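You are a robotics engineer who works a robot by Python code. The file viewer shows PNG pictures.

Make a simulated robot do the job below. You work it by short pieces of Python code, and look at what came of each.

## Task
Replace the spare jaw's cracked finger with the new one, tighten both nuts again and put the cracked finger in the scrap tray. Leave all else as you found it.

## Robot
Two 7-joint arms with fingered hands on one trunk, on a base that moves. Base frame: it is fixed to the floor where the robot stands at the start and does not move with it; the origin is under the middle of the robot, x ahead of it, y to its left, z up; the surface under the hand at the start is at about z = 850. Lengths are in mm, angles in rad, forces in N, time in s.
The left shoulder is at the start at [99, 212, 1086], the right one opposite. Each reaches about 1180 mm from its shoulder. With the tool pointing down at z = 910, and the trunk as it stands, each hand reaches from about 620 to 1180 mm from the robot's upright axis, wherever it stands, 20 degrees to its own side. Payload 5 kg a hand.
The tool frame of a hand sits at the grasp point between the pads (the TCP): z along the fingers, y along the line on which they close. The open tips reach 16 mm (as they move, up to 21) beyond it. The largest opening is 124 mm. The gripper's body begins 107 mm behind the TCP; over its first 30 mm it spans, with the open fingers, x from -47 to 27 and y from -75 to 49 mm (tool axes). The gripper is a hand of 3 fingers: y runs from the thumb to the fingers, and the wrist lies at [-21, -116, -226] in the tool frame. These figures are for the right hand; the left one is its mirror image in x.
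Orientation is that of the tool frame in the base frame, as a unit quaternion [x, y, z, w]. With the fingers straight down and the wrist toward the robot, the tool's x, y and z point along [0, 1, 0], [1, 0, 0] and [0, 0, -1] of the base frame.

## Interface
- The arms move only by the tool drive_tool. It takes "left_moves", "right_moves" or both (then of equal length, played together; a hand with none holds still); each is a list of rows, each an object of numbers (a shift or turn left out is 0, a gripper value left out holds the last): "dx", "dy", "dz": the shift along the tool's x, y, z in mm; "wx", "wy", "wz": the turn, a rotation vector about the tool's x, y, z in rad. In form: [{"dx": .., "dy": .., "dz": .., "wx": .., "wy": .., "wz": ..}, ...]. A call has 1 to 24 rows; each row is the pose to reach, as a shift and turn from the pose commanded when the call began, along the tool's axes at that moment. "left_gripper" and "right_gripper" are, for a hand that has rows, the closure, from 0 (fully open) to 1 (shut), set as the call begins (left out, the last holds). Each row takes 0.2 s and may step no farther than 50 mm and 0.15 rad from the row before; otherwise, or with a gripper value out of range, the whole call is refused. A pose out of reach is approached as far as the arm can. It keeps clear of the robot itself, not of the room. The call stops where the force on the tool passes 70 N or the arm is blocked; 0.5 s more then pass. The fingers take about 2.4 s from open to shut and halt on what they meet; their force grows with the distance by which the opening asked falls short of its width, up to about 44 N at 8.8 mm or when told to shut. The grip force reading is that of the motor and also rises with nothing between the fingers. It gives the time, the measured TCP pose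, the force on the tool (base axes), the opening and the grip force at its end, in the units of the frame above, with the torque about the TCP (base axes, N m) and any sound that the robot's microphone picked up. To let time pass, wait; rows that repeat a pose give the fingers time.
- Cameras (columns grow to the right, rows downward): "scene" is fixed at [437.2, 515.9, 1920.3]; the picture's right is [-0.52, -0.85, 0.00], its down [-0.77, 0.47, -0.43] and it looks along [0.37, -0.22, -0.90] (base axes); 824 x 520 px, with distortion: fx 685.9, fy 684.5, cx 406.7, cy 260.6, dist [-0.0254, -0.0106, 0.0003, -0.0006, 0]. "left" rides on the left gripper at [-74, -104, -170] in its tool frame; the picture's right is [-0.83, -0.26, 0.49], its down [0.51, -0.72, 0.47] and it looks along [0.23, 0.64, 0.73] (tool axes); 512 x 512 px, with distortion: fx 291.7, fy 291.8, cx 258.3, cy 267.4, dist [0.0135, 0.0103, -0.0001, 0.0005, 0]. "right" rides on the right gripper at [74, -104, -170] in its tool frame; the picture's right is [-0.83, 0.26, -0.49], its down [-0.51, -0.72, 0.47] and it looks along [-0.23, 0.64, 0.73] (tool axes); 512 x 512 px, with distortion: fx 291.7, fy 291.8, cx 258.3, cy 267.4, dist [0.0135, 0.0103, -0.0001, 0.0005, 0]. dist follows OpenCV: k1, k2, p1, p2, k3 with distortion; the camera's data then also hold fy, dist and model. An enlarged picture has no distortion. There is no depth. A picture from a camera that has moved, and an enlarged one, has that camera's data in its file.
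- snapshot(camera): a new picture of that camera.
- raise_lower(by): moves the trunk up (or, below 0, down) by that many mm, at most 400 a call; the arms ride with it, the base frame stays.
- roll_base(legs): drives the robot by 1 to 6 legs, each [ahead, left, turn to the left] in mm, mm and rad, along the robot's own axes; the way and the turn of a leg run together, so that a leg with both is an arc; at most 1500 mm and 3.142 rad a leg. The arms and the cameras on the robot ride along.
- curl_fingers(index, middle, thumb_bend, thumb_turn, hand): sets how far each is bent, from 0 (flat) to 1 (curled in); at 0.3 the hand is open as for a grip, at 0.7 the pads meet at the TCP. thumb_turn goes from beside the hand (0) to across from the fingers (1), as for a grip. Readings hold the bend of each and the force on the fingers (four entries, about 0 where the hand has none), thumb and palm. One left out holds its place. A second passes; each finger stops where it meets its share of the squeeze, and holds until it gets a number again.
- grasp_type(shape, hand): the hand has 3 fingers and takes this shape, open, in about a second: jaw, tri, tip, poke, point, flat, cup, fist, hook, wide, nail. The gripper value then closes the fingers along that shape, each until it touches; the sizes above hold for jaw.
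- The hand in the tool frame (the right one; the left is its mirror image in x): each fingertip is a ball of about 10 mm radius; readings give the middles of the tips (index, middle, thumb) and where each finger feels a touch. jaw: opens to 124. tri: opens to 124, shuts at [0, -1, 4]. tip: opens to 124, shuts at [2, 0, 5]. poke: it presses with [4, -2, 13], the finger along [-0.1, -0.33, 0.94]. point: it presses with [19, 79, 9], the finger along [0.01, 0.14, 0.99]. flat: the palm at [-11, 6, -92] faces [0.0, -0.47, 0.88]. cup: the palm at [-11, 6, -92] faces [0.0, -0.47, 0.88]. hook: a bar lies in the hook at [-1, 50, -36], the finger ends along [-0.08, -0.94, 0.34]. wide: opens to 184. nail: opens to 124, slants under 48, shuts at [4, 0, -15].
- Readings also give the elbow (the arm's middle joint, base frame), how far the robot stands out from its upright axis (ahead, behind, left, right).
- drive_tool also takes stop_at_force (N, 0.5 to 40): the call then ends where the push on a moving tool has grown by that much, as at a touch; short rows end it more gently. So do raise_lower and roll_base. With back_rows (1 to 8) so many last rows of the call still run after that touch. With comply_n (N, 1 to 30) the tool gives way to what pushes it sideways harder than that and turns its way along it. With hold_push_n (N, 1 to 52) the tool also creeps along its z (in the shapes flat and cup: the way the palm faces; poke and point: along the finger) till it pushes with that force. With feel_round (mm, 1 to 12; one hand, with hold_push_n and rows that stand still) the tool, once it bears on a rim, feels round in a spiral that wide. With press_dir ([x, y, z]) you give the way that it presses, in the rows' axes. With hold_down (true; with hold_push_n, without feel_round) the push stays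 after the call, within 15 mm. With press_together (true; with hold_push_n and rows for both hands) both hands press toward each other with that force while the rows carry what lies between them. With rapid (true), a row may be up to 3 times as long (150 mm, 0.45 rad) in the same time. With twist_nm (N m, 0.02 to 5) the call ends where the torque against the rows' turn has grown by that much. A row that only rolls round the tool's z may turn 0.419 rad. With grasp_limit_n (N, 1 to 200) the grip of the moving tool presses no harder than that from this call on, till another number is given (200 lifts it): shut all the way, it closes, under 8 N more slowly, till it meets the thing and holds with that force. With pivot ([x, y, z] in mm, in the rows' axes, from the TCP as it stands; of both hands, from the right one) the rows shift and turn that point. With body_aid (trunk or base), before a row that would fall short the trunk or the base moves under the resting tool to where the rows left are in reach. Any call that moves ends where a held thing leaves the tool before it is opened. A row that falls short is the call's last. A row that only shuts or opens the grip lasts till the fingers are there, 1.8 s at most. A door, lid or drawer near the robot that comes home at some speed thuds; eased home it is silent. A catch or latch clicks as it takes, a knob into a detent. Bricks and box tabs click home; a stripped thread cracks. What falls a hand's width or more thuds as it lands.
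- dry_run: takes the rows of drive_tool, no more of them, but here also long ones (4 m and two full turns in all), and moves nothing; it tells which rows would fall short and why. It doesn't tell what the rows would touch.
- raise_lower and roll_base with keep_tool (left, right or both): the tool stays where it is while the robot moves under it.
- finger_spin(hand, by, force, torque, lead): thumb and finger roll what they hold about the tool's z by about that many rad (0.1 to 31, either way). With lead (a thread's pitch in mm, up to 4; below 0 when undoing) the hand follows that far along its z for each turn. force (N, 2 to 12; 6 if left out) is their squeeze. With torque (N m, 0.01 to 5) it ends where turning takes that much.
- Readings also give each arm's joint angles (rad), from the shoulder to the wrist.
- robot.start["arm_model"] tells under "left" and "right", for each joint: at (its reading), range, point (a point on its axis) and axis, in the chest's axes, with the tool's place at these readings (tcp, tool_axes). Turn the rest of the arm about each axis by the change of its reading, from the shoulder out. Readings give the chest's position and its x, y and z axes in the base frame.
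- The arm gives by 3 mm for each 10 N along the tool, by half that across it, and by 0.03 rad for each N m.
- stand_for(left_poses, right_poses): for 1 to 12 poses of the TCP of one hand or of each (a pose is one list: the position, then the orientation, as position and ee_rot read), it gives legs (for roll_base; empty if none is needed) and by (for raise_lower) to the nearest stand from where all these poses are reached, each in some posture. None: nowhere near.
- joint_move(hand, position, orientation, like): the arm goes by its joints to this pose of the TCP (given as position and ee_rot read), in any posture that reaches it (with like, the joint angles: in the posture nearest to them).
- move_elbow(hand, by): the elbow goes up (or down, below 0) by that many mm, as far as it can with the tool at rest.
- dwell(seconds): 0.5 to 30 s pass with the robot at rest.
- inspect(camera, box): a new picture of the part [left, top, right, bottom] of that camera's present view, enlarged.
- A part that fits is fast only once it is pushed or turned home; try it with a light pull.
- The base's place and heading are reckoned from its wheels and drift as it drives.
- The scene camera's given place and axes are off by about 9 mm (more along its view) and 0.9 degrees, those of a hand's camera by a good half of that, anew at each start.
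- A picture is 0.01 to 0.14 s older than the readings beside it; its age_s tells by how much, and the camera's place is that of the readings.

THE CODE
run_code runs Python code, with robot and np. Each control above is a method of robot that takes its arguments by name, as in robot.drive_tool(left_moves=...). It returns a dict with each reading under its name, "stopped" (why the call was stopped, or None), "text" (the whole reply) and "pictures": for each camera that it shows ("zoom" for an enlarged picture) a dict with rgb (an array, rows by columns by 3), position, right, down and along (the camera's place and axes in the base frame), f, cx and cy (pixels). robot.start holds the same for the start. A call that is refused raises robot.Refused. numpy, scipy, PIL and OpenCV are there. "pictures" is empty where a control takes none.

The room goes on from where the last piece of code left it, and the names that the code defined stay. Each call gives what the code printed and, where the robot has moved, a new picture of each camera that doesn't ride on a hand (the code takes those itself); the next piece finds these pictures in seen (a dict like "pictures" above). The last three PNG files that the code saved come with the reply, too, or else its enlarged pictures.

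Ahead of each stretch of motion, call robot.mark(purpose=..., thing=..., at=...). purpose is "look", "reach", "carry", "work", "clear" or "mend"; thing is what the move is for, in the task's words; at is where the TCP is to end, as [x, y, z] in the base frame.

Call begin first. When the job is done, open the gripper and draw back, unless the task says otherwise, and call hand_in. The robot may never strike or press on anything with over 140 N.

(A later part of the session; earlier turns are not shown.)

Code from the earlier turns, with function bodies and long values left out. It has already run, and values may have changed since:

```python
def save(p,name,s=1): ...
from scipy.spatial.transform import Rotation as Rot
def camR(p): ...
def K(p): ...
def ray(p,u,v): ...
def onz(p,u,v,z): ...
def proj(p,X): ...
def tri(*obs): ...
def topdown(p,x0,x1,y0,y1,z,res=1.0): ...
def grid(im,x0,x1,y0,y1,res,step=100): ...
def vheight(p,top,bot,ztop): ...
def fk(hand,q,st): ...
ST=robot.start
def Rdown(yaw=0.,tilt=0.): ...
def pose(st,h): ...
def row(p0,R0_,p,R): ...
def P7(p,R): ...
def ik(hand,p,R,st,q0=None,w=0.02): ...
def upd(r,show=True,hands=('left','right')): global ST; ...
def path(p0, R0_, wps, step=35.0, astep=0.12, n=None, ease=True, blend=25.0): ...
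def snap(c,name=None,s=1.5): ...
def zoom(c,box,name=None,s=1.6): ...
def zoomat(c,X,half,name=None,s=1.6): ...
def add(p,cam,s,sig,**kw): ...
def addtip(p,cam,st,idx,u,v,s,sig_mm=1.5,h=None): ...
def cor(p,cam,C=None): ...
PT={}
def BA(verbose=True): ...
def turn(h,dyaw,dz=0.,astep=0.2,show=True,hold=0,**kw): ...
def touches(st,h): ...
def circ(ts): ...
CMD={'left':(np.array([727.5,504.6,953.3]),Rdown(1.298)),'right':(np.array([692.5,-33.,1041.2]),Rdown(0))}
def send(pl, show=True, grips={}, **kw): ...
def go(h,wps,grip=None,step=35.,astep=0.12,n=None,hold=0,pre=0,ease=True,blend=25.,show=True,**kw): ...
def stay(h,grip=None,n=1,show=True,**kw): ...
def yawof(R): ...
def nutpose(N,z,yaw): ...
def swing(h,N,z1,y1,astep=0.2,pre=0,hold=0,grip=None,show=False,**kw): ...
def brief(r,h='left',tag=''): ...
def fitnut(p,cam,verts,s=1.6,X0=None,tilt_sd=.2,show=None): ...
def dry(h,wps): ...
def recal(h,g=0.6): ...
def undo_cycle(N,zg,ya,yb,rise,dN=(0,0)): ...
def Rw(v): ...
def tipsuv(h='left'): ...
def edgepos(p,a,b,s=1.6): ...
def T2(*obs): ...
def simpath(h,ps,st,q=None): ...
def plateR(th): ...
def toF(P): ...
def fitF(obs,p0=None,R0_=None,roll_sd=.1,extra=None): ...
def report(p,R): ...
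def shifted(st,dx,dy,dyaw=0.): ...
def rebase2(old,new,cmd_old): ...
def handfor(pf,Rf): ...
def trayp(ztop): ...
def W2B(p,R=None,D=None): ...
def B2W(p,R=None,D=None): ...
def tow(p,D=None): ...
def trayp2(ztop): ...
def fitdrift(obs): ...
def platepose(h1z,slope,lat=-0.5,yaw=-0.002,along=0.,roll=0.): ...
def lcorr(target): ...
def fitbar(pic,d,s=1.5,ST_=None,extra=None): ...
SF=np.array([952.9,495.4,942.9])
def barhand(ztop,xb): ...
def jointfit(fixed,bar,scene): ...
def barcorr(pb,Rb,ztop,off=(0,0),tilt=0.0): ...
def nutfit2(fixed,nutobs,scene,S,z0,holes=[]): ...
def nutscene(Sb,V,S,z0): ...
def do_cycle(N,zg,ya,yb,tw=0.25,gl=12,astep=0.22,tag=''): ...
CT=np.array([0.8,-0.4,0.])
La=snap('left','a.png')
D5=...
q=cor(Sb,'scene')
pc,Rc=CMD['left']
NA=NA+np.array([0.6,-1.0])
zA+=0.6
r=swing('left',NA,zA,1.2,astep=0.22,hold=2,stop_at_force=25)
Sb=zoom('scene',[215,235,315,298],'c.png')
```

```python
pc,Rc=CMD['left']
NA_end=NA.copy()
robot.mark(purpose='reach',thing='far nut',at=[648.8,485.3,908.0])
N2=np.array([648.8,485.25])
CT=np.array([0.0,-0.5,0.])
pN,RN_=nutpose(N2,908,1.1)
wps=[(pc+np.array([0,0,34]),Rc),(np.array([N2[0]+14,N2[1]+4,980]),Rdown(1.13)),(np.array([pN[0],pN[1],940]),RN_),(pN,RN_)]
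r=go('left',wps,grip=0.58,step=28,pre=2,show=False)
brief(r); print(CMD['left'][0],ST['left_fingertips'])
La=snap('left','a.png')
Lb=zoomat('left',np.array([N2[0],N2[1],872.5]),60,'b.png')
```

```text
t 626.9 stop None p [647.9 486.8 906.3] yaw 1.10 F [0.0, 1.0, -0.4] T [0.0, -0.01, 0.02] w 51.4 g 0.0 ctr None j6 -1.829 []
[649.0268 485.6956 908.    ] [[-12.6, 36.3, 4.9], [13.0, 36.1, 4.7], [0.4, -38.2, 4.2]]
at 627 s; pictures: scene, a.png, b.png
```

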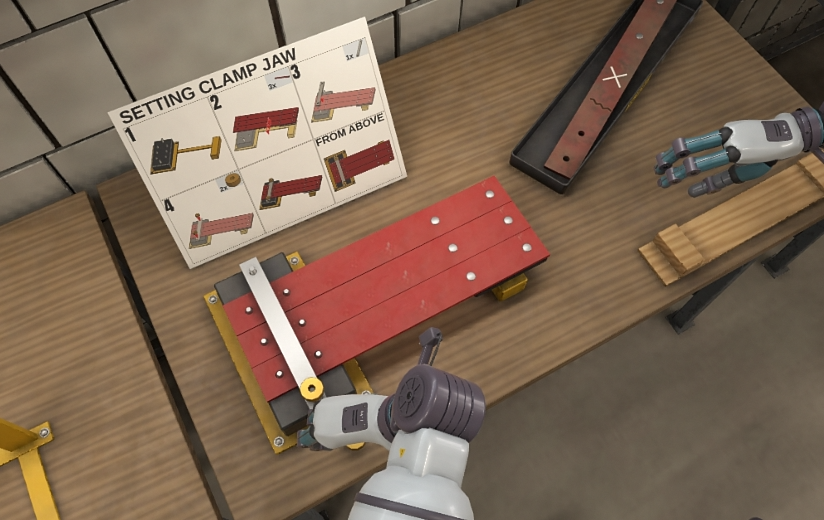

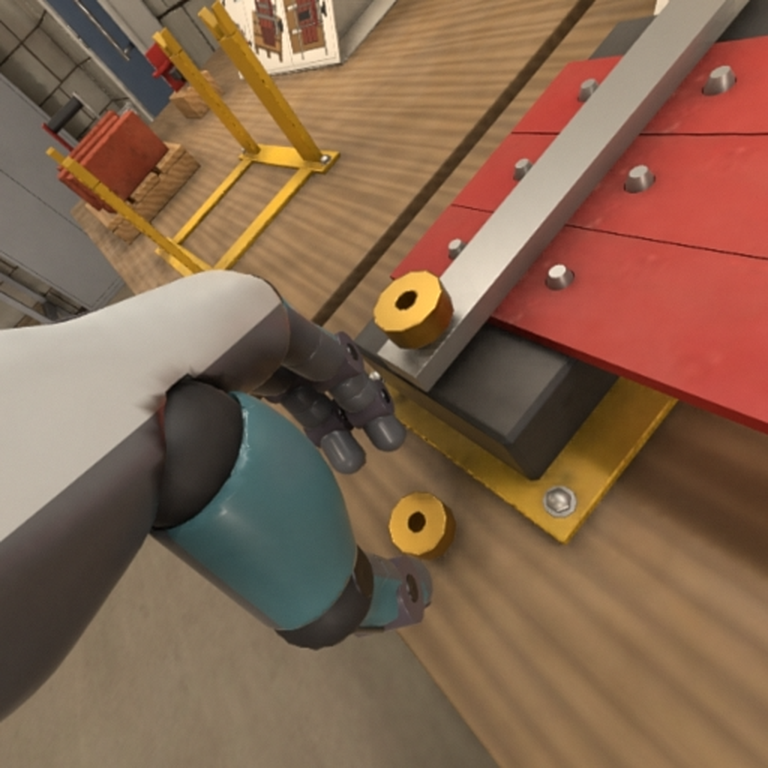

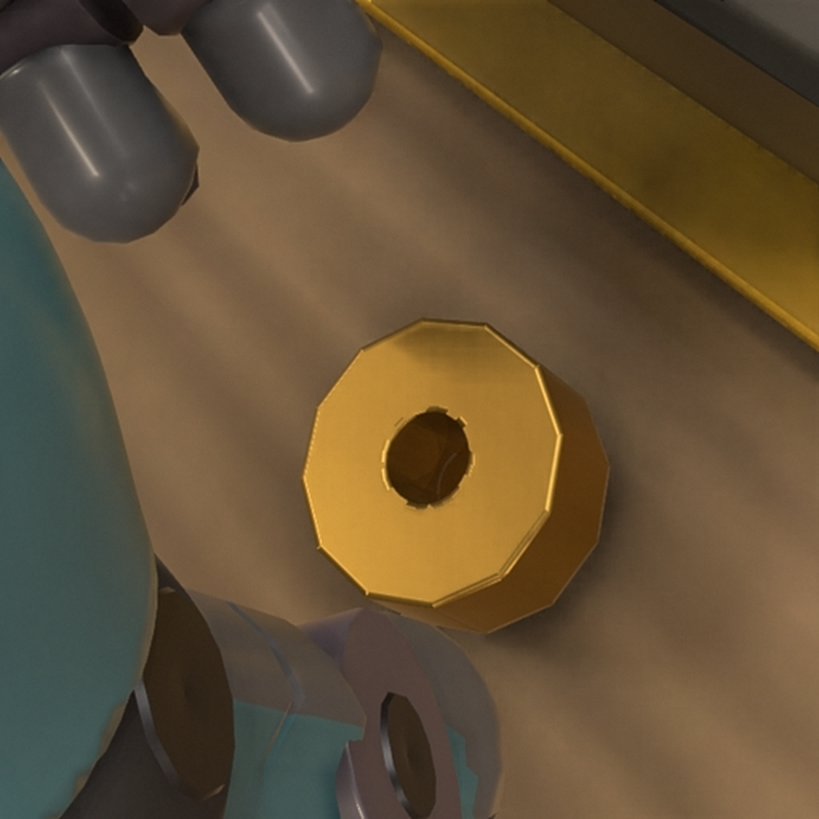

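```python
V=[(423,319),(487,324),(538,365),(560,436),(549,511),(500,577),(434,606),(367,596),(319,547),(304,479),(318,408),(362,350)]
qb=cor(Lb,'left')
PV=np.array([onz(qb,u/1.6,v/1.6,872.5) for u,v in V]); c=PV.mean(0); ph=np.mod(np.arctan2(*(PV-c)[:,[1,0]].T),np.pi/6); print(c,np.linalg.norm(PV-c,axis=1).mean(),ph.mean())
yg=(ph.mean()+np.pi/12)%(np.pi/6); yg+=np.pi/6*round((1.1-yg)/(np.pi/6)); print(yg)
pm,_=pose(ST,'left'); OFF=CMD['left'][0]-pm; print(OFF)
N2c=c[:2]+OFF[:2]
pN,RN_=nutpose(N2c,869.0,yg)
robot.mark(purpose='reach',thing='far nut',at=[float(v) for v in pN])
r=go('left',[(pN+np.array([0,0,20]),RN_),(pN,RN_)],grip=0.6,n=6,blend=8,show=False)
brief(r)
r=stay('left',1.0,n=1,show=False,grasp_limit_n=12)
brief(r); print(CMD['left'][0],ST['left_fingertips'],ST.get('left_touch'),ST['left_finger forces'])
assert 19<ST['left_width']<26
pc,Rc=CMD['left']
NB=NA_end+np.array([223.55,-6.0])
pS_,RS_=nutpose(NB,967.0,1.62)
wps=[(pc+np.array([0,0,85]),Rc),(np.array([pc[0]+40,pc[1]+2,1000]),Rdown(1.15)),(np.array([pS_[0]-40,pS_[1],995]),Rdown(1.55)),(pS_+np.array([0,0,10]),RS_),(pS_,RS_)]
print(dry('left',wps))
robot.mark(purpose='carry',thing='far nut',at=[float(v) for v in pS_])
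r=go('left',wps,step=30,blend=25,show=False)
brief(r); print(CMD['left'][0],ST['left_fingertips'],ST.get('left_touch'),ST['left_finger forces'])
La=snap('left','a.png')
Lb=zoomat('left',pose(ST,'left')[0]+np.array([0,0,-15]),60,'b.png')
Sb=zoom('scene',[205,235,305,298],'c.png')
```

```text
[649.6128 484.5594 872.5   ] 16.580133619936444 0.26690308732866797
1.0523012507261162
[ 1.1268 -1.1044  1.7   ]
 t 628.5 stop None p [650.3 482.2 868.4] yaw 1.05 F [0.7, 0.1, -0.2] T [-0.02, -0.01, 0.01] w 49.8 g 0.0 ctr None j6 -1.74 []
 t 630.2 stop None p [650.1 482.2 868.4] yaw 1.05 F [-0.5, 0.7, -0.4] T [0.0, 0.01, 0.0] w 24.0 g 9.0 ctr (array([646.3345, 485.3328]), array([4.8277, 0.8289])) j6 -1.74 []
[650.9874 483.8893 869.    ] [[-12.5, 19.9, 4.3], [11.5, 23.4, 5.0], [-0.4, -23.7, 4.1]] [[-5.8, 13.3, 5.6], [8.9, 16.7, 4.7], [-0.4, -14.7, 4.6]] [2.8, 4.8, 0.1, 0.0, 7.2, 0.0]
every row is in reach
left fingertips at the last pose, as now bent (base frame): [[961.0, 523.0, 962.0], [936.0, 525.0, 962.0], [952.0, 478.0, 963.0]]
 t 634.1 stop None p [950.5 501.8 967.5] yaw 1.61 F [-0.1, 0.0, -1.1] T [-0.02, 0.01, -0.01] w 22.4 g 11.5 ctr (array([947.0262, 502.2232]), array([3.4518, 0.5756])) j6 -1.885 []
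[950.5153 503.5432 967.    ] [[-11.8, 18.7, 5.9], [12.3, 21.9, 4.8], [0.2, -23.8, 3.1]] [[-6.6, 13.3, 4.9], [9.3, 15.7, 4.3], [-1.7, -14.8, 4.7]] [5.7, 8.2, 0.0, 0.0, 10.8, 0.0]
at 634 s; pictures: scene, a.png, b.png, c.png
```

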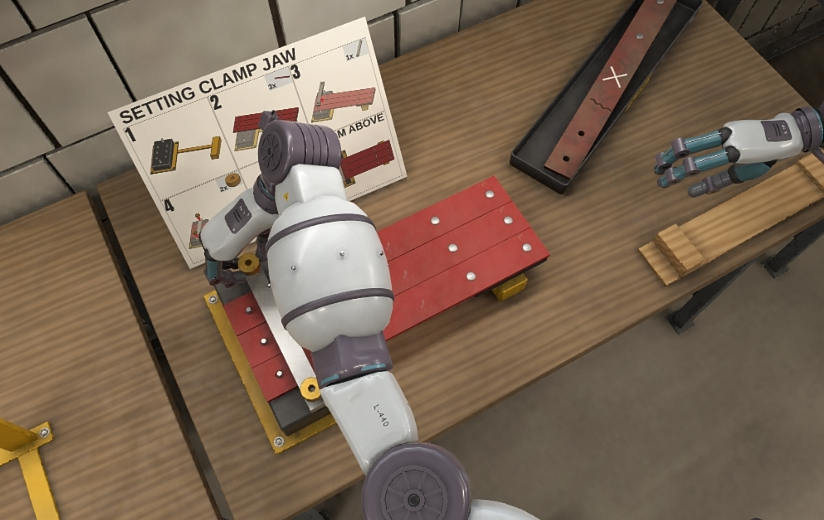

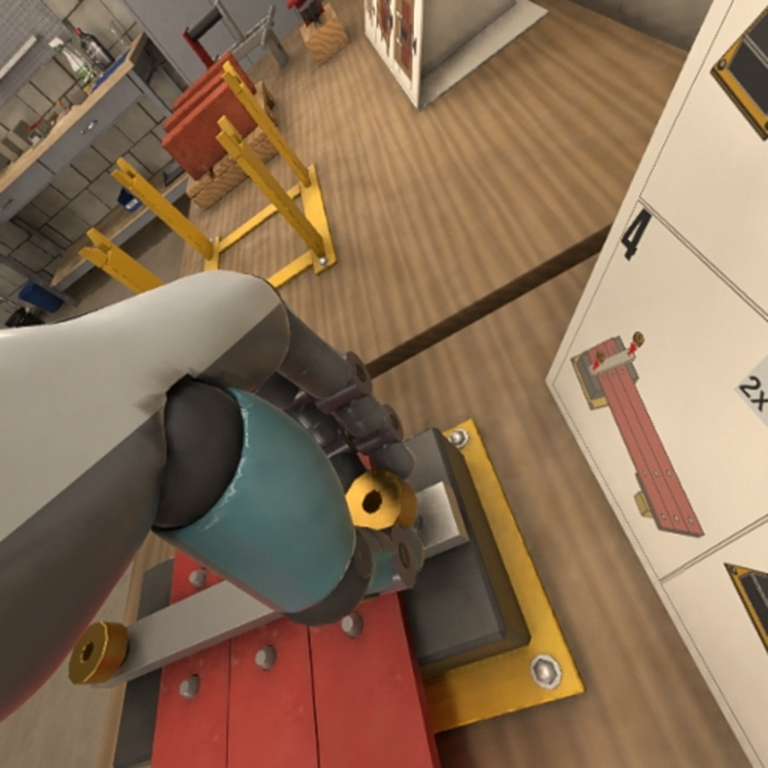

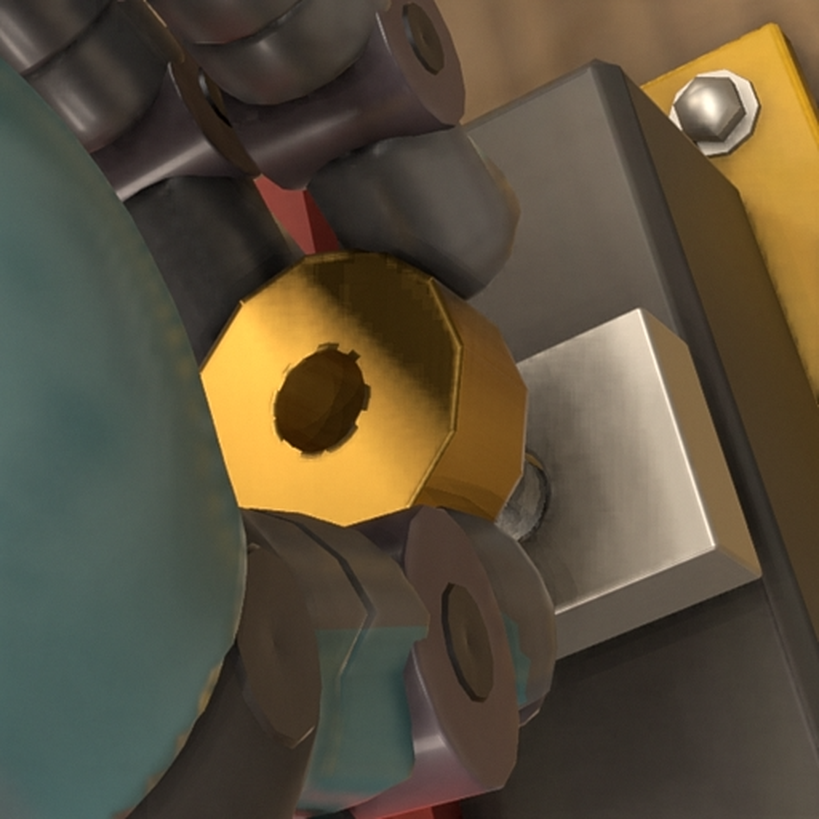

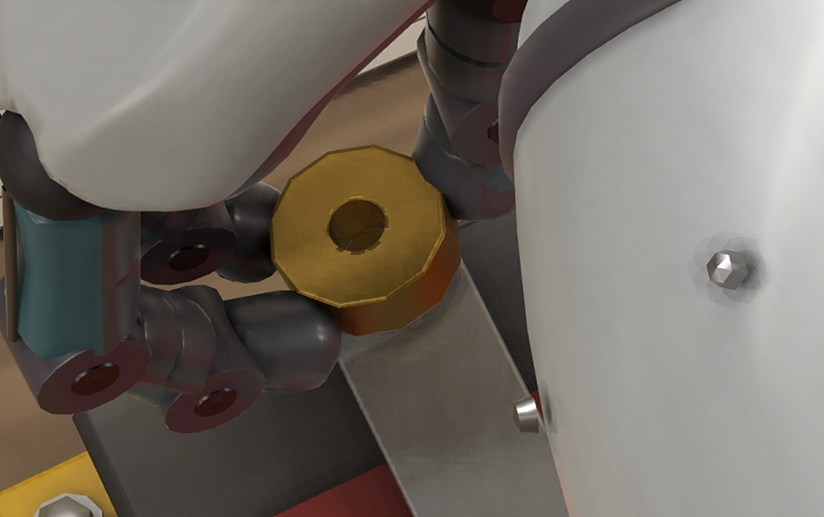

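```python
c,ax,xn=nutfit2([(La,1.5,{'boltFL':(457,437),'boltFR':(545,670),'pA2':(347,622),'pB2':(260,656),'pC2':(184,687),'pC1':(194,576)}),(Lb,1.6,{'boltFL':(708,107),'barFL':(640,309),'barFR':(716,545)})],
  [(Lb,1.6,[(306,257),(373,251),(432,279),(461,346),(455,430),(243,301),(202,371)])],
  [(Sb,[(372,146),(410,156),(445,228),(428,269),(387,300),(341,304),(299,291),(274,258),(290,179),(328,153)])],SF,pose(ST,'left')[0][2]+2.5,holes=[(Lb,1.6,(322,400))])
nutscene(Sb,[(372,146),(410,156),(445,228),(428,269),(387,300),(341,304),(299,291),(274,258),(290,179),(328,153)],SF,c[2])
```

```text
cam [ 0.114 -1.868  0.406 -0.005 -0.     0.002] cost 17.1 res [ 0.3  0.4  0.1  1.   0.1  0.9  1.4  0.7  0.5 -0.8 -1.5 -0.3  0.2 -0.1 -0.3 -0.7 -0.6 -0.7 -0.2  0.5  0.4 -1.2 -0.4  0.1  0.6 -0.6  0.  -0.4  0.1  1.  -0.6
  0.9 -0.2 -0.3  0.6 -0.7  1.9  1.2 -0.8  1.2 -2.   0.3 -0.3 -1.6 -0.1  0.1  0.4 -0.4  0.2  0.1  0.5 -0.2  0.1 -0.5  0.1 -0.9  0.2 -1.1 -0.1  0.4 -0.9 -0.2
 -1.1]
top [951.2779 496.3546 969.6382] tilt [-0.0344 -0.0095] bottom-stud [-1.4125  0.1984  4.7522] in tool [ 1.3979  2.9191 -1.7516]
centre [951.2777 496.3877] phase 0.44 r 16.73 z if coaxial 966.55 side [0.04 0.91] rms 2.25
at 634 s; pictures: none, as the robot has not moved
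```

```python
pc,Rc=CMD['left']
bot=pc+Rc@np.array([2.8,0.4,19.0])
Rcor=Rw([0.028,0.008,0]); R1=Rcor@Rc
p1=bot+np.array([1.4,-0.2,0])+Rcor@(pc-bot); print(p1-pc)
rows=[(pc+(p1-pc)*0.6+np.array([0,0,-0.5]),Rw([0.017,0.005,0])@Rc),(p1+np.array([0,0,-1.5]),R1)]+[(p1+np.array([0,0,-z]),R1) for z in (3,4.5,6,7.5,9,10.5,12,13)]
robot.mark(purpose='carry',thing='far nut',at=[float(v) for v in rows[-1][0]])
r=send({'left':rows},show=False,stop_at_force=2.5)
brief(r); print(CMD['left'][0],ST['left_fingertips'],ST.get('left_touch'),ST['left_finger forces'])
La=snap('left','a.png')
Lb=zoom('left',[200,285,320,405],'b.png')
Sb=zoom('scene',[205,235,305,298],'c.png')
```

```text
[ 1.5519 -0.7315 -0.0379]
 t 636.3 stop stopped in row 9 (left hand): the force on the tool changed by as much as was asked; the commanded pose now lies on the row's line, as far along as the tool got p [951.8 502.3 957.6] yaw 1.62 F [-0.3, -0.5, -2.2] T [-0.06, -0.04, -0.01] w 21.7 g 12.6 ctr (array([947.89  , 502.2655]), array([3.9075, 0.1455])) j6 -1.88 []
[951.8 502.3 957.6] [[-11.8, 18.7, 5.9], [12.3, 21.9, 4.8], [-0.2, -23.5, 3.5]] [[-6.9, 12.9, 4.8], [9.5, 15.9, 4.9], [0.4, -16.2, 4.1]] [6.0, 9.2, 0.0, 0.0, 11.6, 0.0]
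at 636 s; pictures: scene, a.png, b.png, c.png
```

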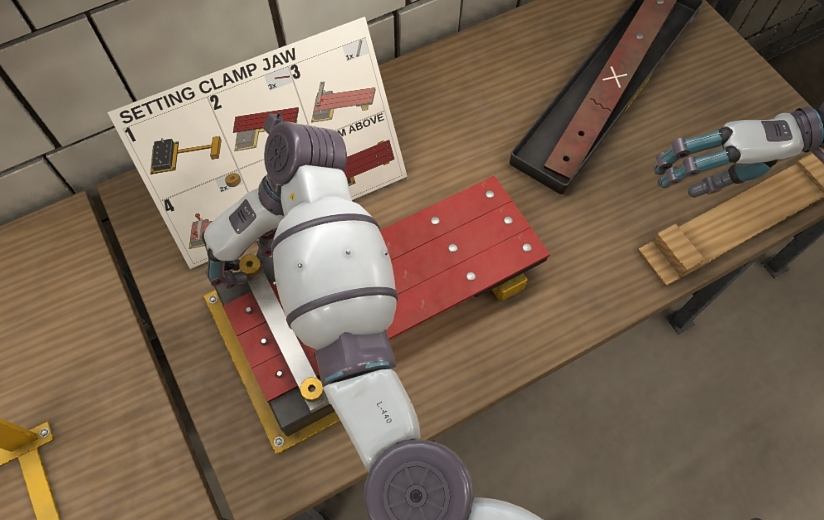

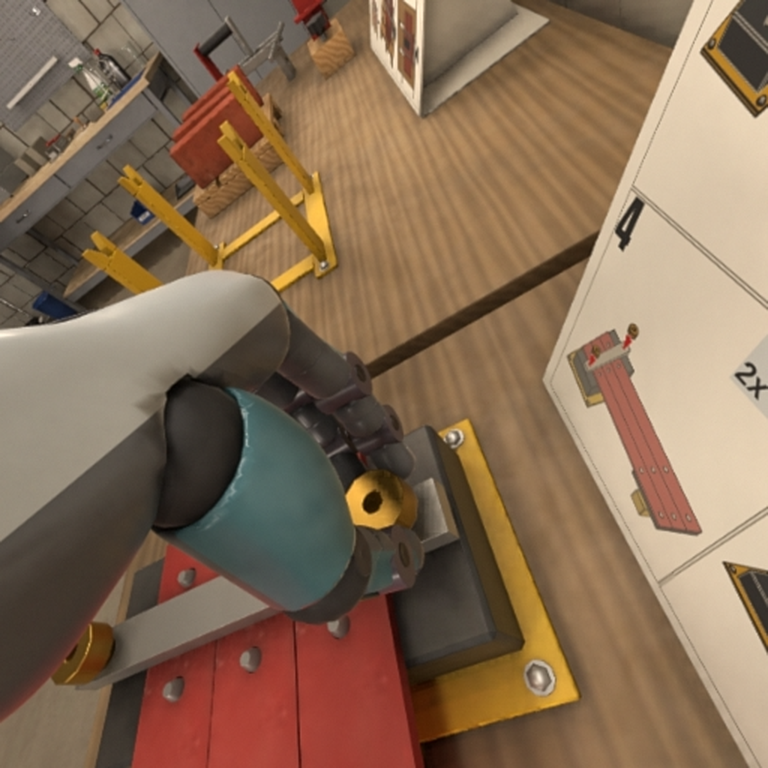

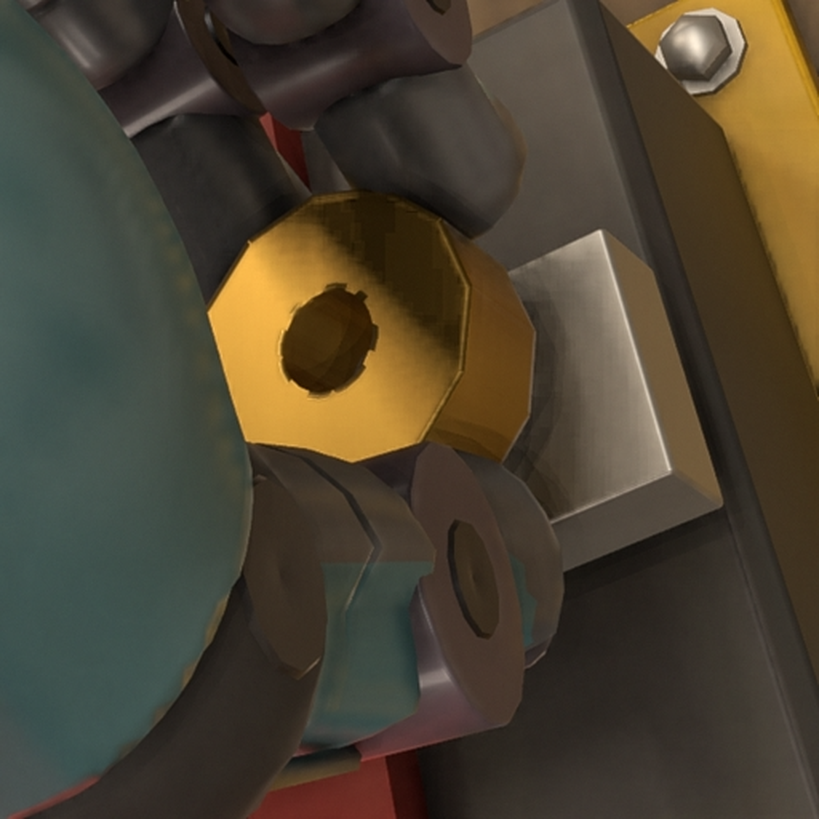

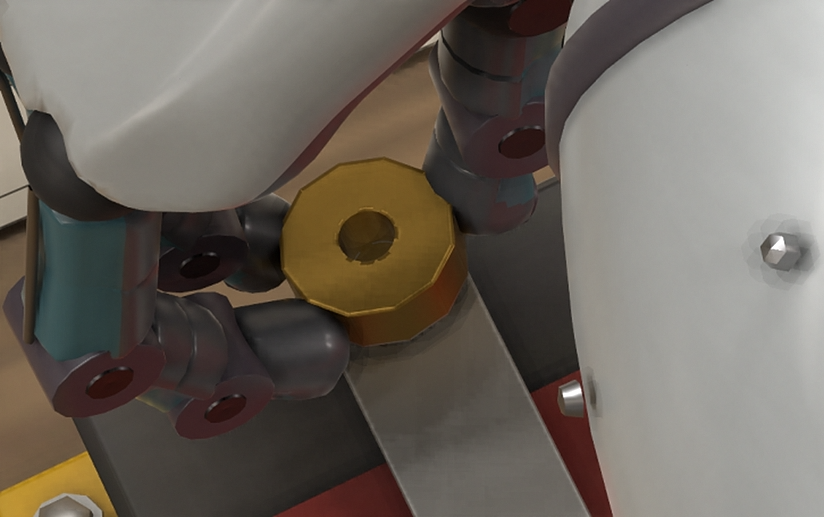

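```python
VS=[(382,158),(421,168),(455,240),(438,281),(397,311),(350,316),(309,302),(283,270),(299,191),(338,165)]
c,ax,xn=nutfit2([(La,1.5,{'boltFL':(453,437),'boltFR':(538,677),'pB2':(245,659),'pC2':(168,690),'pC1':(182,577)}),(Lb,1.6,{'boltFL':(694,46),'barFL':(603,230),'barFR':(671,469)})],
  [(Lb,1.6,[(313,195),(380,191),(439,218),(468,285),(461,368),(250,241),(208,311)])],
  [(Sb,VS)],SF,pose(ST,'left')[0][2]+2.5,holes=[(Lb,1.6,(328.5,339))])
nutscene(Sb,VS,SF,c[2])
print(Rot.from_matrix(CMD['left'][1]@Rdown(1.62).T).as_rotvec())
```

```text
cam [ 2.227 -1.198  0.235 -0.003 -0.003 -0.001] cost 19.3 res [-0.6  0.7  2.1  0.1  0.6 -0.8 -0.6 -0.1 -0.3 -1.1  0.3  0.1 -0.8 -0.5 -0.2 -0.6 -0.2  1.5  0.3 -1.3 -0.6  0.2  0.2 -0.8  0.1 -0.2  0.1  1.1 -0.1  0.9 -0.1
 -0.1  0.2 -0.2  1.   1.7 -1.4  1.3 -2.6  0.1 -0.8 -1.6  0.1 -0.6  0.1 -0.6  0.5 -0.4  0.8 -0.2 -0.1 -0.2  1.1 -0.6  0.1 -0.5 -0.5 -0.2 -0.3 -0.1 -0.2]
top [953.2001 495.6585 960.1825] tilt [-0.0115 -0.0059] bottom-stud [ 0.4292  0.0046 -4.7156] in tool [ 2.9616  1.1951 -2.3135]
centre [953.1518 495.5994] phase 0.438 r 16.88 z if coaxial 960.63 side [0.01 0.21] rms 1.98
[ 0.0299  0.0047 -0.0032]
at 636 s; pictures: none, as the robot has not moved
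```

```python
pc,Rc=CMD['left']
NB=(pc+Rc@np.array([2.8,0.4,5.0]))[:2]; print(NB)
n=14; w=np.ones(n); w[0]=0.4; w[1]=0.8; w[-1]=0.4; w[-2]=0.8; t=np.cumsum(w)/w.sum()
rows=[]
for i,a in enumerate(t):
    Rz=Rw([0,0,-2.45*a]); c3=np.r_[NB,pc[2]]
    rows.append((c3+Rz@(pc-c3)+np.array([0,0,-min(1,(i+1)/2)*1.6-0.6*a]),Rz@Rc))
rows+= [rows[-1]]*2
print(dry('left',rows))
robot.mark(purpose='work',thing='far nut',at=[float(NB[0]),float(NB[1]),950.5])
r=send({'left':rows},show=False,twist_nm=0.25,stop_at_force=20)
brief(r); print(CMD['left'][0],ST['left_fingertips'],ST.get('left_touch'),ST['left_finger forces'])
La=snap('left','a.png')
Lb=zoom('left',[200,285,320,405],'b.png')
Sb=zoom('scene',[205,235,305,298],'c.png')
```

```text
[948.9612 502.72  ]
every row is in reach
left fingertips at the last pose, as now bent (base frame): [[949.0, 479.0, 952.0], [970.0, 493.0, 952.0], [930.0, 518.0, 952.0]]
 t 639.6 stop None p [947.2 499.5 957.1] yaw -0.84 F [4.5, 2.4, 1.2] T [0.01, -0.03, 0.06] w 23.7 g 12.1 ctr (array([949.7191, 501.5189]), array([3.2227, 0.1906])) j6 -1.361 []
[946.5068 501.2329 955.4   ] [[-11.8, 18.7, 5.9], [13.4, 22.0, 3.1], [0.9, -25.3, 3.0]] [[-7.6, 13.0, 4.9], [9.6, 15.7, 3.8], [1.6, -16.5, 2.9]] [4.8, 10.3, 0.1, 0.0, 11.1, 0.0]
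at 640 s; pictures: scene, a.png, b.png, c.png
```

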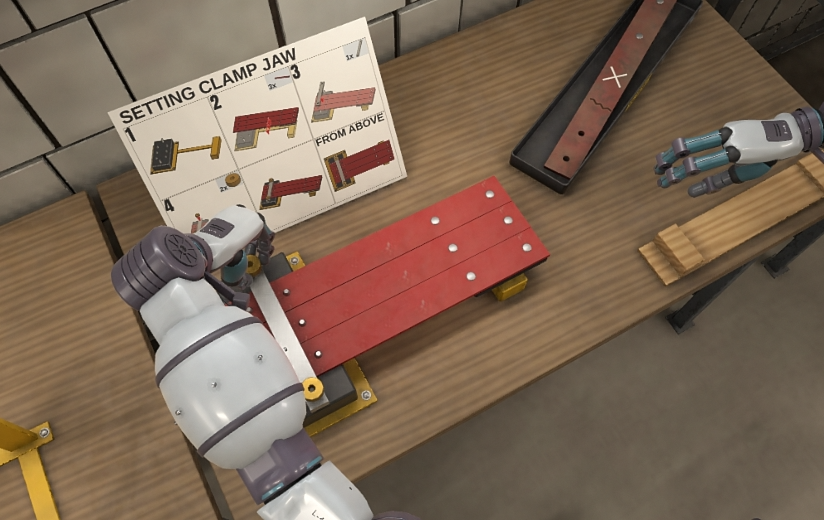

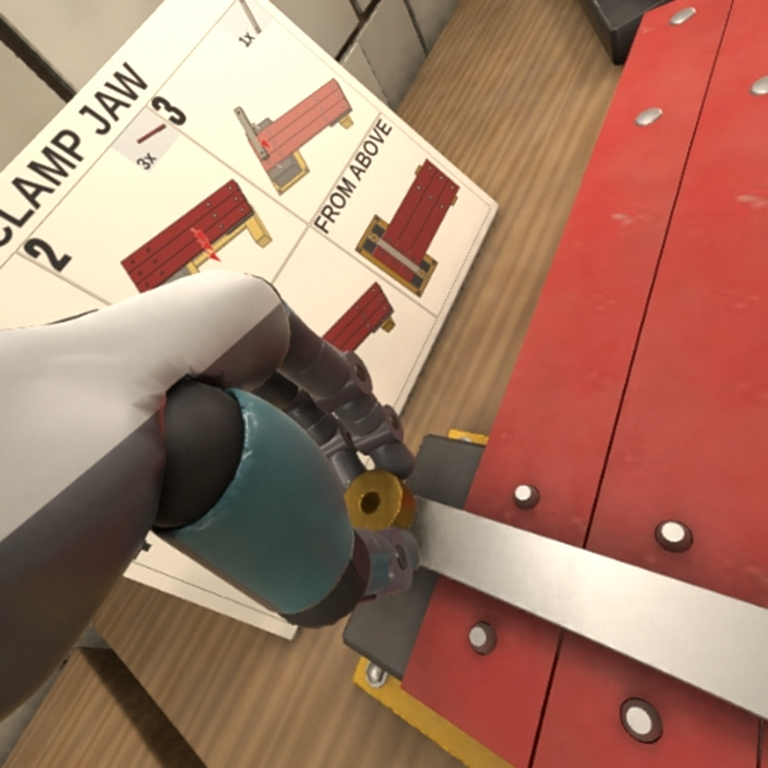

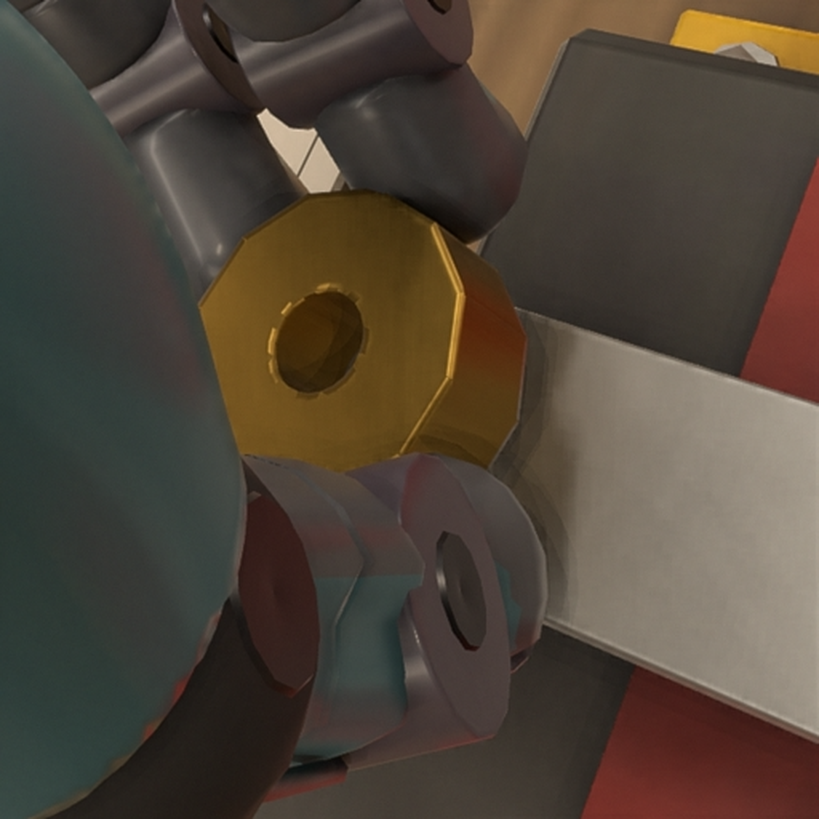

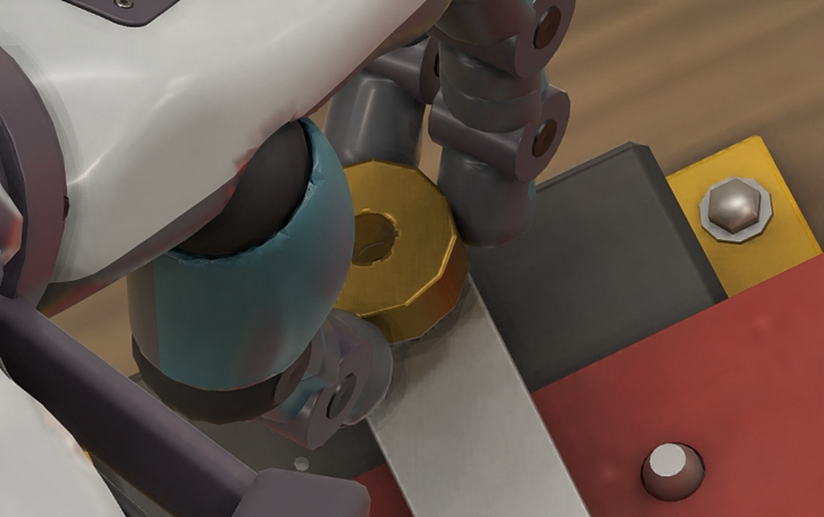

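```python
CT=np.array([0.5,-0.3,0.])
NB=NB+np.array([0.5,0.2]); zB=955.8
o=dry('left',[nutpose(NB,zB,y) for y in np.linspace(-0.84,1.78,12)]); print(o)
robot.mark(purpose='work',thing='far nut',at=[float(NB[0]),float(NB[1]),950.5])
NSB=2.45
for i in range(3):
    r,zB,ok=do_cycle(NB,zB,1.78,-0.84,tag='%.1f'%(NSB+2.62))
    if not ok: break
    NSB+=2.62
print(zB,ST['left_finger forces'])
Lb=zoom('left',[200,285,320,405],'b.png')
Sb=zoom('scene',[205,235,305,298],'c.png')
```

```text
every row is in reach
left fingertips at the last pose, as now bent (base frame): [[957.0, 523.0, 952.0], [932.0, 521.0, 953.0], [953.0, 479.0, 954.0]]
grip F [-0.2, -0.9, -0.1] 5.1 t 648.1 stop None p [949.5 501.  956.4] yaw -0.84 F [0.9, 3.8, 0.7] T [-0.02, 0.03, 0.01] w 22.7 g 12.1 ctr (array([948.0397, 500.6158]), array([-1.3461, -0.6843])) j6 -1.379 []
grip F [0.2, -0.2, 0.1] 7.7 t 657.3 stop None p [949.1 501.4 953.8] yaw -0.85 F [2.9, 3.6, 1.1] T [-0.03, -0.02, 0.04] w 22.7 g 11.9 ctr (array([949.1554, 502.1072]), array([ 0.5099, -0.4932])) j6 -1.386 []
grip F [0.7, 1.4, -0.2] 10.3 t 666.0 stop None p [951.6 502.6 954.2] yaw -0.85 F [4.8, 5.9, -0.5] T [0.03, -0.03, 0.01] w 21.3 g 12.4 ctr (array([950.4018, 501.7122]), array([-1.4855, -0.1312])) j6 -1.381 []
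953.9235632209467 [5.1, 8.6, 0.0, 0.1, 11.5, 0.0]
at 666 s; pictures: scene, b.png, c.png
```

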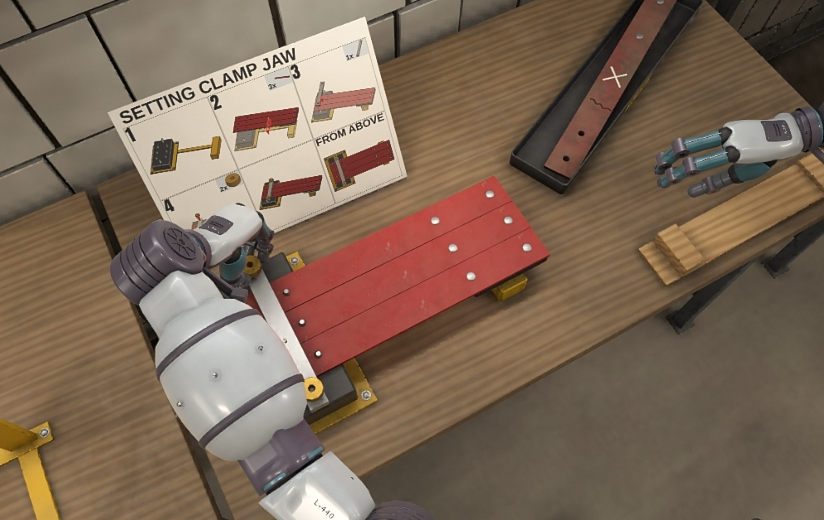

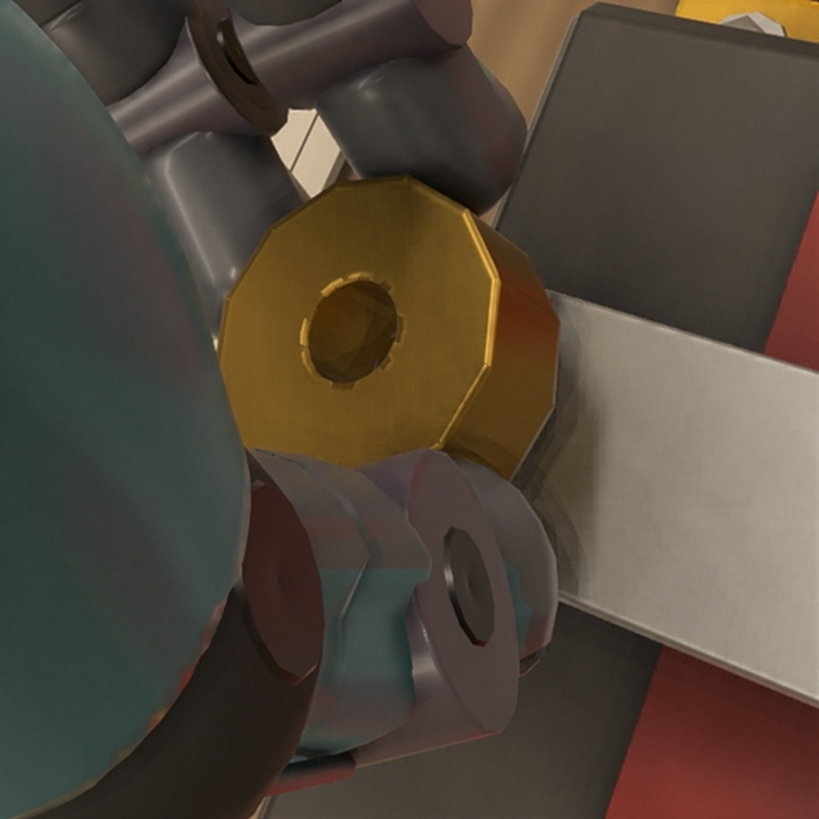

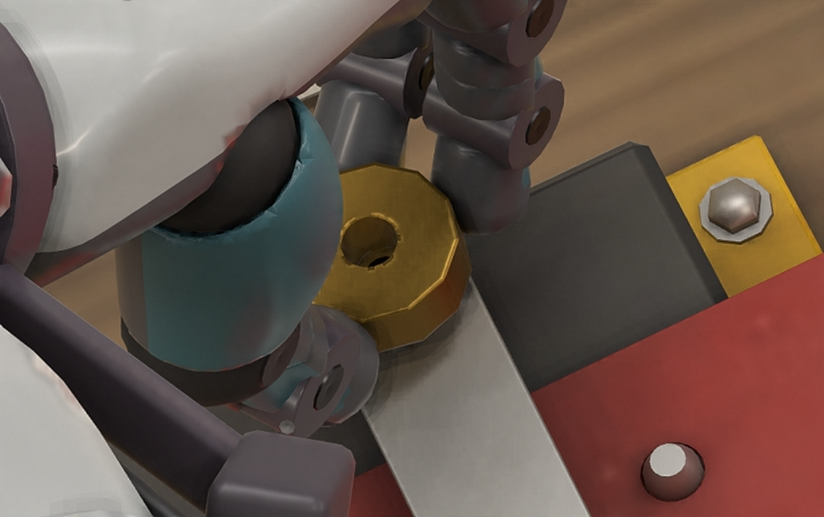

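```python
CT=np.array([-0.2,-0.3,0.]); NB=NB+np.array([0.5,0.5])
robot.mark(purpose='work',thing='far nut',at=[float(NB[0]),float(NB[1]),950.5])
for i in range(10):
    zB=max(zB,950.2)
    r,zB,ok=do_cycle(NB,zB,1.78,-0.84,tag='%.1f'%(NSB+2.62),tw=0.2)
    if not ok: break
    NSB+=2.62
    if ST['left_wrist_torque'][2]>0.14: break
print(zB,ST['left_finger forces'],CMD['left'][0],yawof(CMD['left'][1]))
La=snap('left','a.png')
Lb=zoom('left',[200,285,320,405],'b.png')
Sb=zoom('scene',[205,235,305,298],'c.png')
```

```text
grip F [-0.1, 1.2, 0.9] 12.9 t 675.5 stop None p [951.1 501.1 952.7] yaw -0.84 F [2.7, 2.8, 1.6] T [0.0, -0.02, -0.02] w 21.4 g 11.8 ctr (array([950.2204, 501.6469]), array([-0.2931, -0.9934])) j6 -1.389 []
grip F [1.7, -1.4, 0.5] 15.6 t 686.3 stop None p [948.3 502.6 953.6] yaw -0.84 F [-0.6, -2.0, 0.2] T [-0.02, -0.05, 0.02] w 23.2 g 11.8 ctr (array([949.4553, 503.16  ]), array([1.2352, 0.3502])) j6 -1.395 []
grip F [0.4, -0.1, 1.1] 18.2 t 695.2 stop None p [950.5 502.3 952.7] yaw -0.85 F [4.3, 0.1, 1.2] T [-0.01, -0.02, 0.01] w 22.8 g 12.0 ctr (array([948.7927, 500.8828]), array([-2.2178, -0.0688])) j6 -1.379 []
grip F [0.1, 0.5, -0.2] 20.8 t 705.0 stop None p [952.1 501.3 953.2] yaw -0.84 F [4.2, 0.6, 0.2] T [-0.03, -0.05, 0.03] w 21.1 g 11.6 ctr (array([949.4785, 501.2725]), array([-1.9759, -1.723 ])) j6 -1.386 []
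grip F [0.4, 2.2, 2.2] 23.4 t 714.0 stop None p [950.2 500.5 953.5] yaw -0.85 F [5.7, -0.9, 0.5] T [-0.04, -0.06, 0.04] w 20.0 g 12.0 ctr (array([950.3292, 501.8085]), array([ 0.965, -0.893])) j6 -1.391 []
grip F [-2.1, 1.7, -0.1] 26.0 t 723.6 stop None p [950.2 501.5 952.5] yaw -0.84 F [3.5, 1.4, 0.7] T [-0.02, -0.04, 0.03] w 21.4 g 12.0 ctr (array([949.6784, 500.9534]), array([-0.7531,  0.0607])) j6 -1.389 []
grip F [-0.9, 2.1, 1.1] 28.7 t 732.4 stop None p [950.7 502.3 951.2] yaw -0.85 F [5.3, 2.9, 1.0] T [0.01, -0.06, 0.02] w 22.6 g 11.8 ctr (array([949.0683, 502.2261]), array([-1.2715, -1.0253])) j6 -1.388 []
grip F [0.3, -0.8, 0.3] 31.3 t 742.2 stop None p [949.6 504.4 952. ] yaw -0.84 F [5.9, -0.2, 0.6] T [-0.01, -0.07, 0.05] w 22.2 g 12.1 ctr (array([950.6393, 505.0704]), array([1.222 , 0.1906])) j6 -1.389 []
grip F [0.9, -0.1, -0.1] 33.9 t 751.2 stop stopped in row 9 (left hand): the torque grew by the amount asked; the commanded pose is now the measured one p [949.5 503.5 950.9] yaw 0.14 F [-1.0, 0.2, 0.8] T [-0.01, 0.04, 0.16] w 23.1 g 11.7 ctr (array([950.7844, 501.2831]), array([-2.3746,  0.9623])) j6 -1.176 []
949.574521073649 [5.7, 10.4, 0.0, 0.0, 11.5, 0.0] [949.5 503.5 950.9] 0.14010532844117016
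at 751 s; pictures: scene, a.png, b.png, c.png
```

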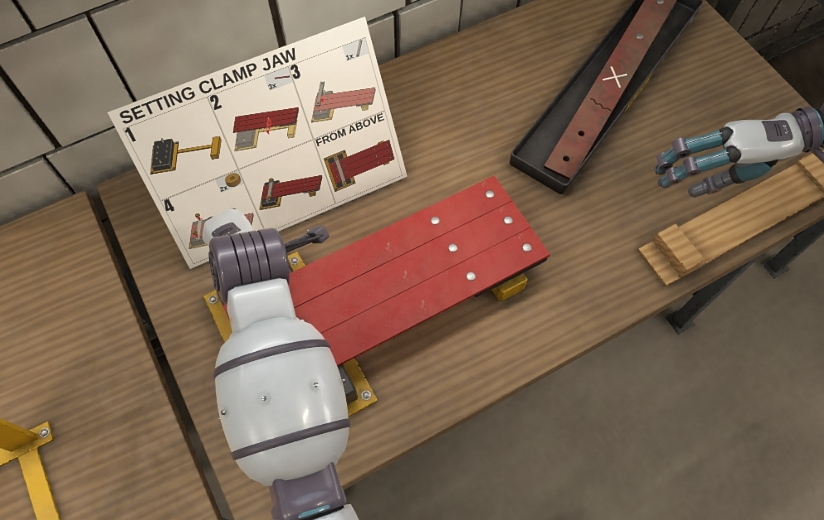

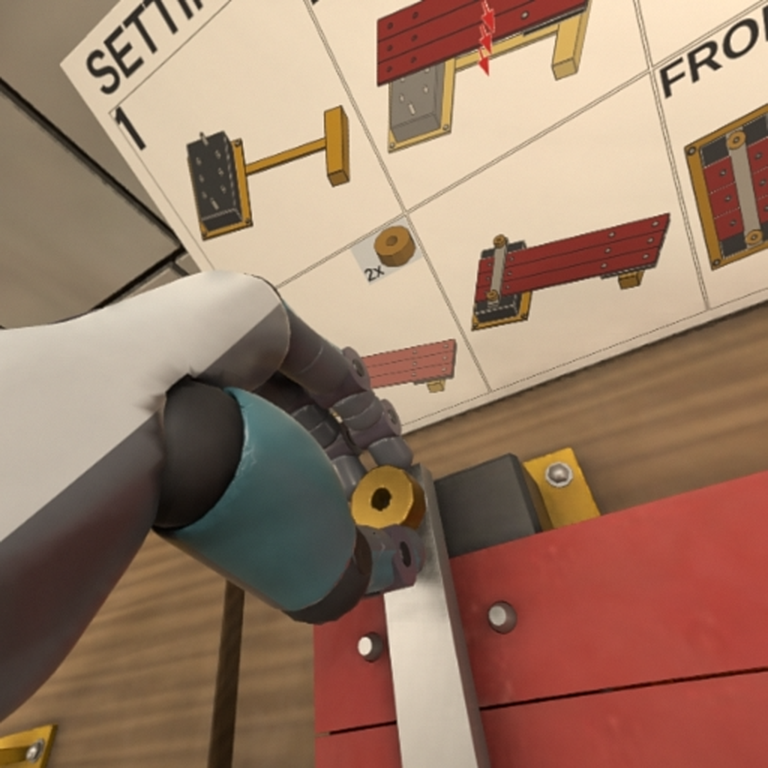

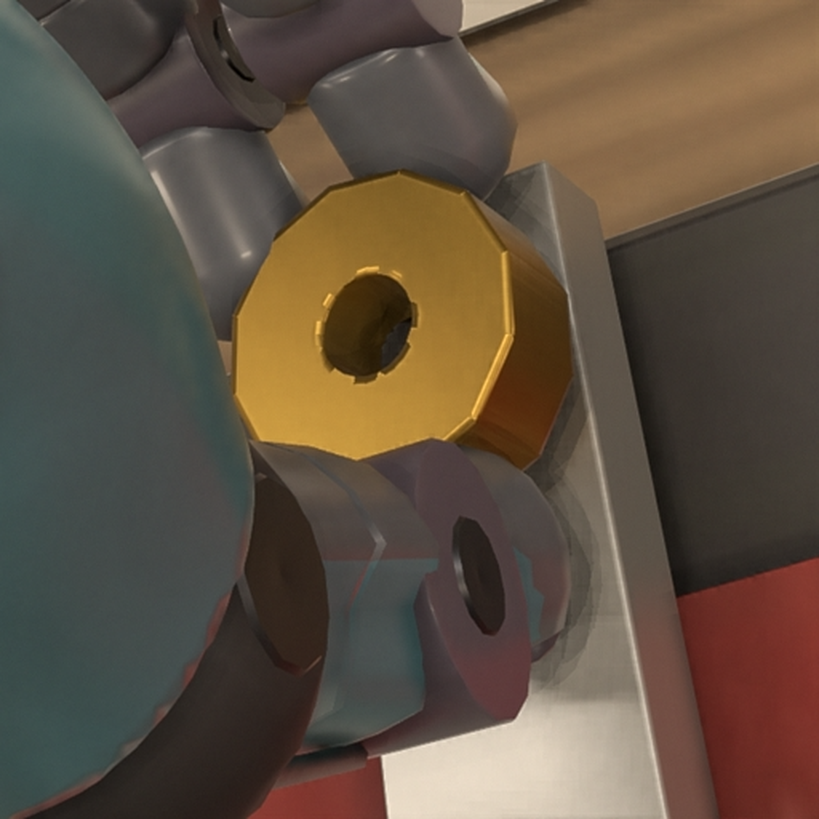

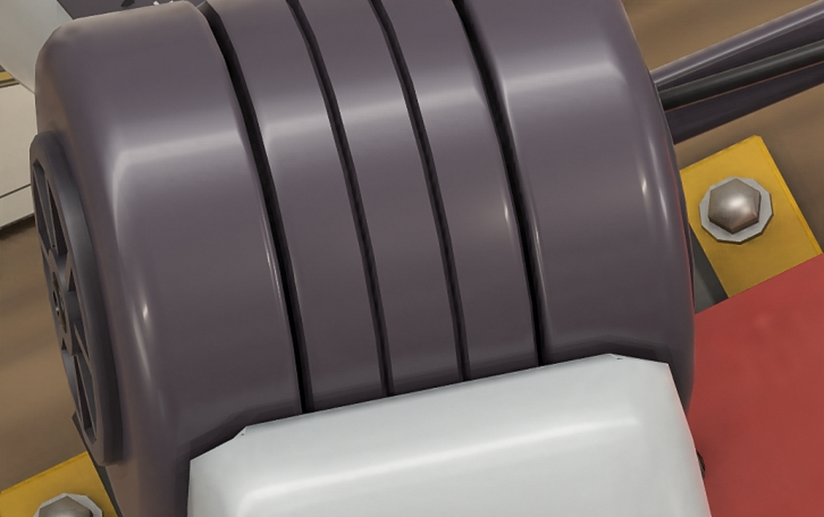

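```python
CT=np.array([-0.6,0.0,0.])
pc,Rc=CMD['left']; NB=(pc+Rc@CT)[:2]; zB=pc[2]
robot.mark(purpose='work',thing='far nut',at=[float(NB[0]),float(NB[1]),float(zB)])
r=stay('left',1.0,n=2,show=False,grasp_limit_n=32); brief(r); print(ST['left_finger forces'])
T0=ST['left_wrist_torque'][2]
r=swing('left',NB,zB-0.2,-0.84,astep=0.06,hold=2,twist_nm=round(0.65-T0,2),stop_at_force=25); brief(r)
print(ST['left_finger forces'],ST['left_fingertips'],ST.get('left_touch'))
La=snap('left','a.png')
Lb=zoom('left',[200,285,320,405],'b.png')
print([l for l in r['text'].split('\n') if 'sound' in l or 'hear' in l or 'stop' in l])
```

```text
t 751.9 stop None p [949.1 503.  950.7] yaw 0.14 F [-2.1, -1.5, -0.3] T [0.0, -0.02, 0.2] w 21.7 g 32.3 ctr (array([950.4112, 502.104 ]), array([-1.0704,  1.1732])) j6 -1.176 []
[11.7, 14.8, 0.1, 0.0, 28.3, 0.1]
 t 758.3 stop None p [949.  504.  950.3] yaw -0.83 F [-0.7, 1.4, -0.3] T [-0.05, -0.06, 0.56] w 20.8 g 32.4 ctr (array([949.886 , 503.3331]), array([0.1987, 1.091 ])) j6 -1.388 []
[16.7, 27.5, 0.1, 0.0, 30.9, 0.0] [[-13.2, 20.5, 5.1], [13.0, 18.8, 3.7], [1.7, -21.9, 2.9]] [[-9.0, 14.7, 4.9], [7.9, 15.6, 4.0], [3.5, -15.0, 3.8]]
['stops so far: 1, the hardest at 77 N']
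at 758 s; pictures: scene, a.png, b.png
```

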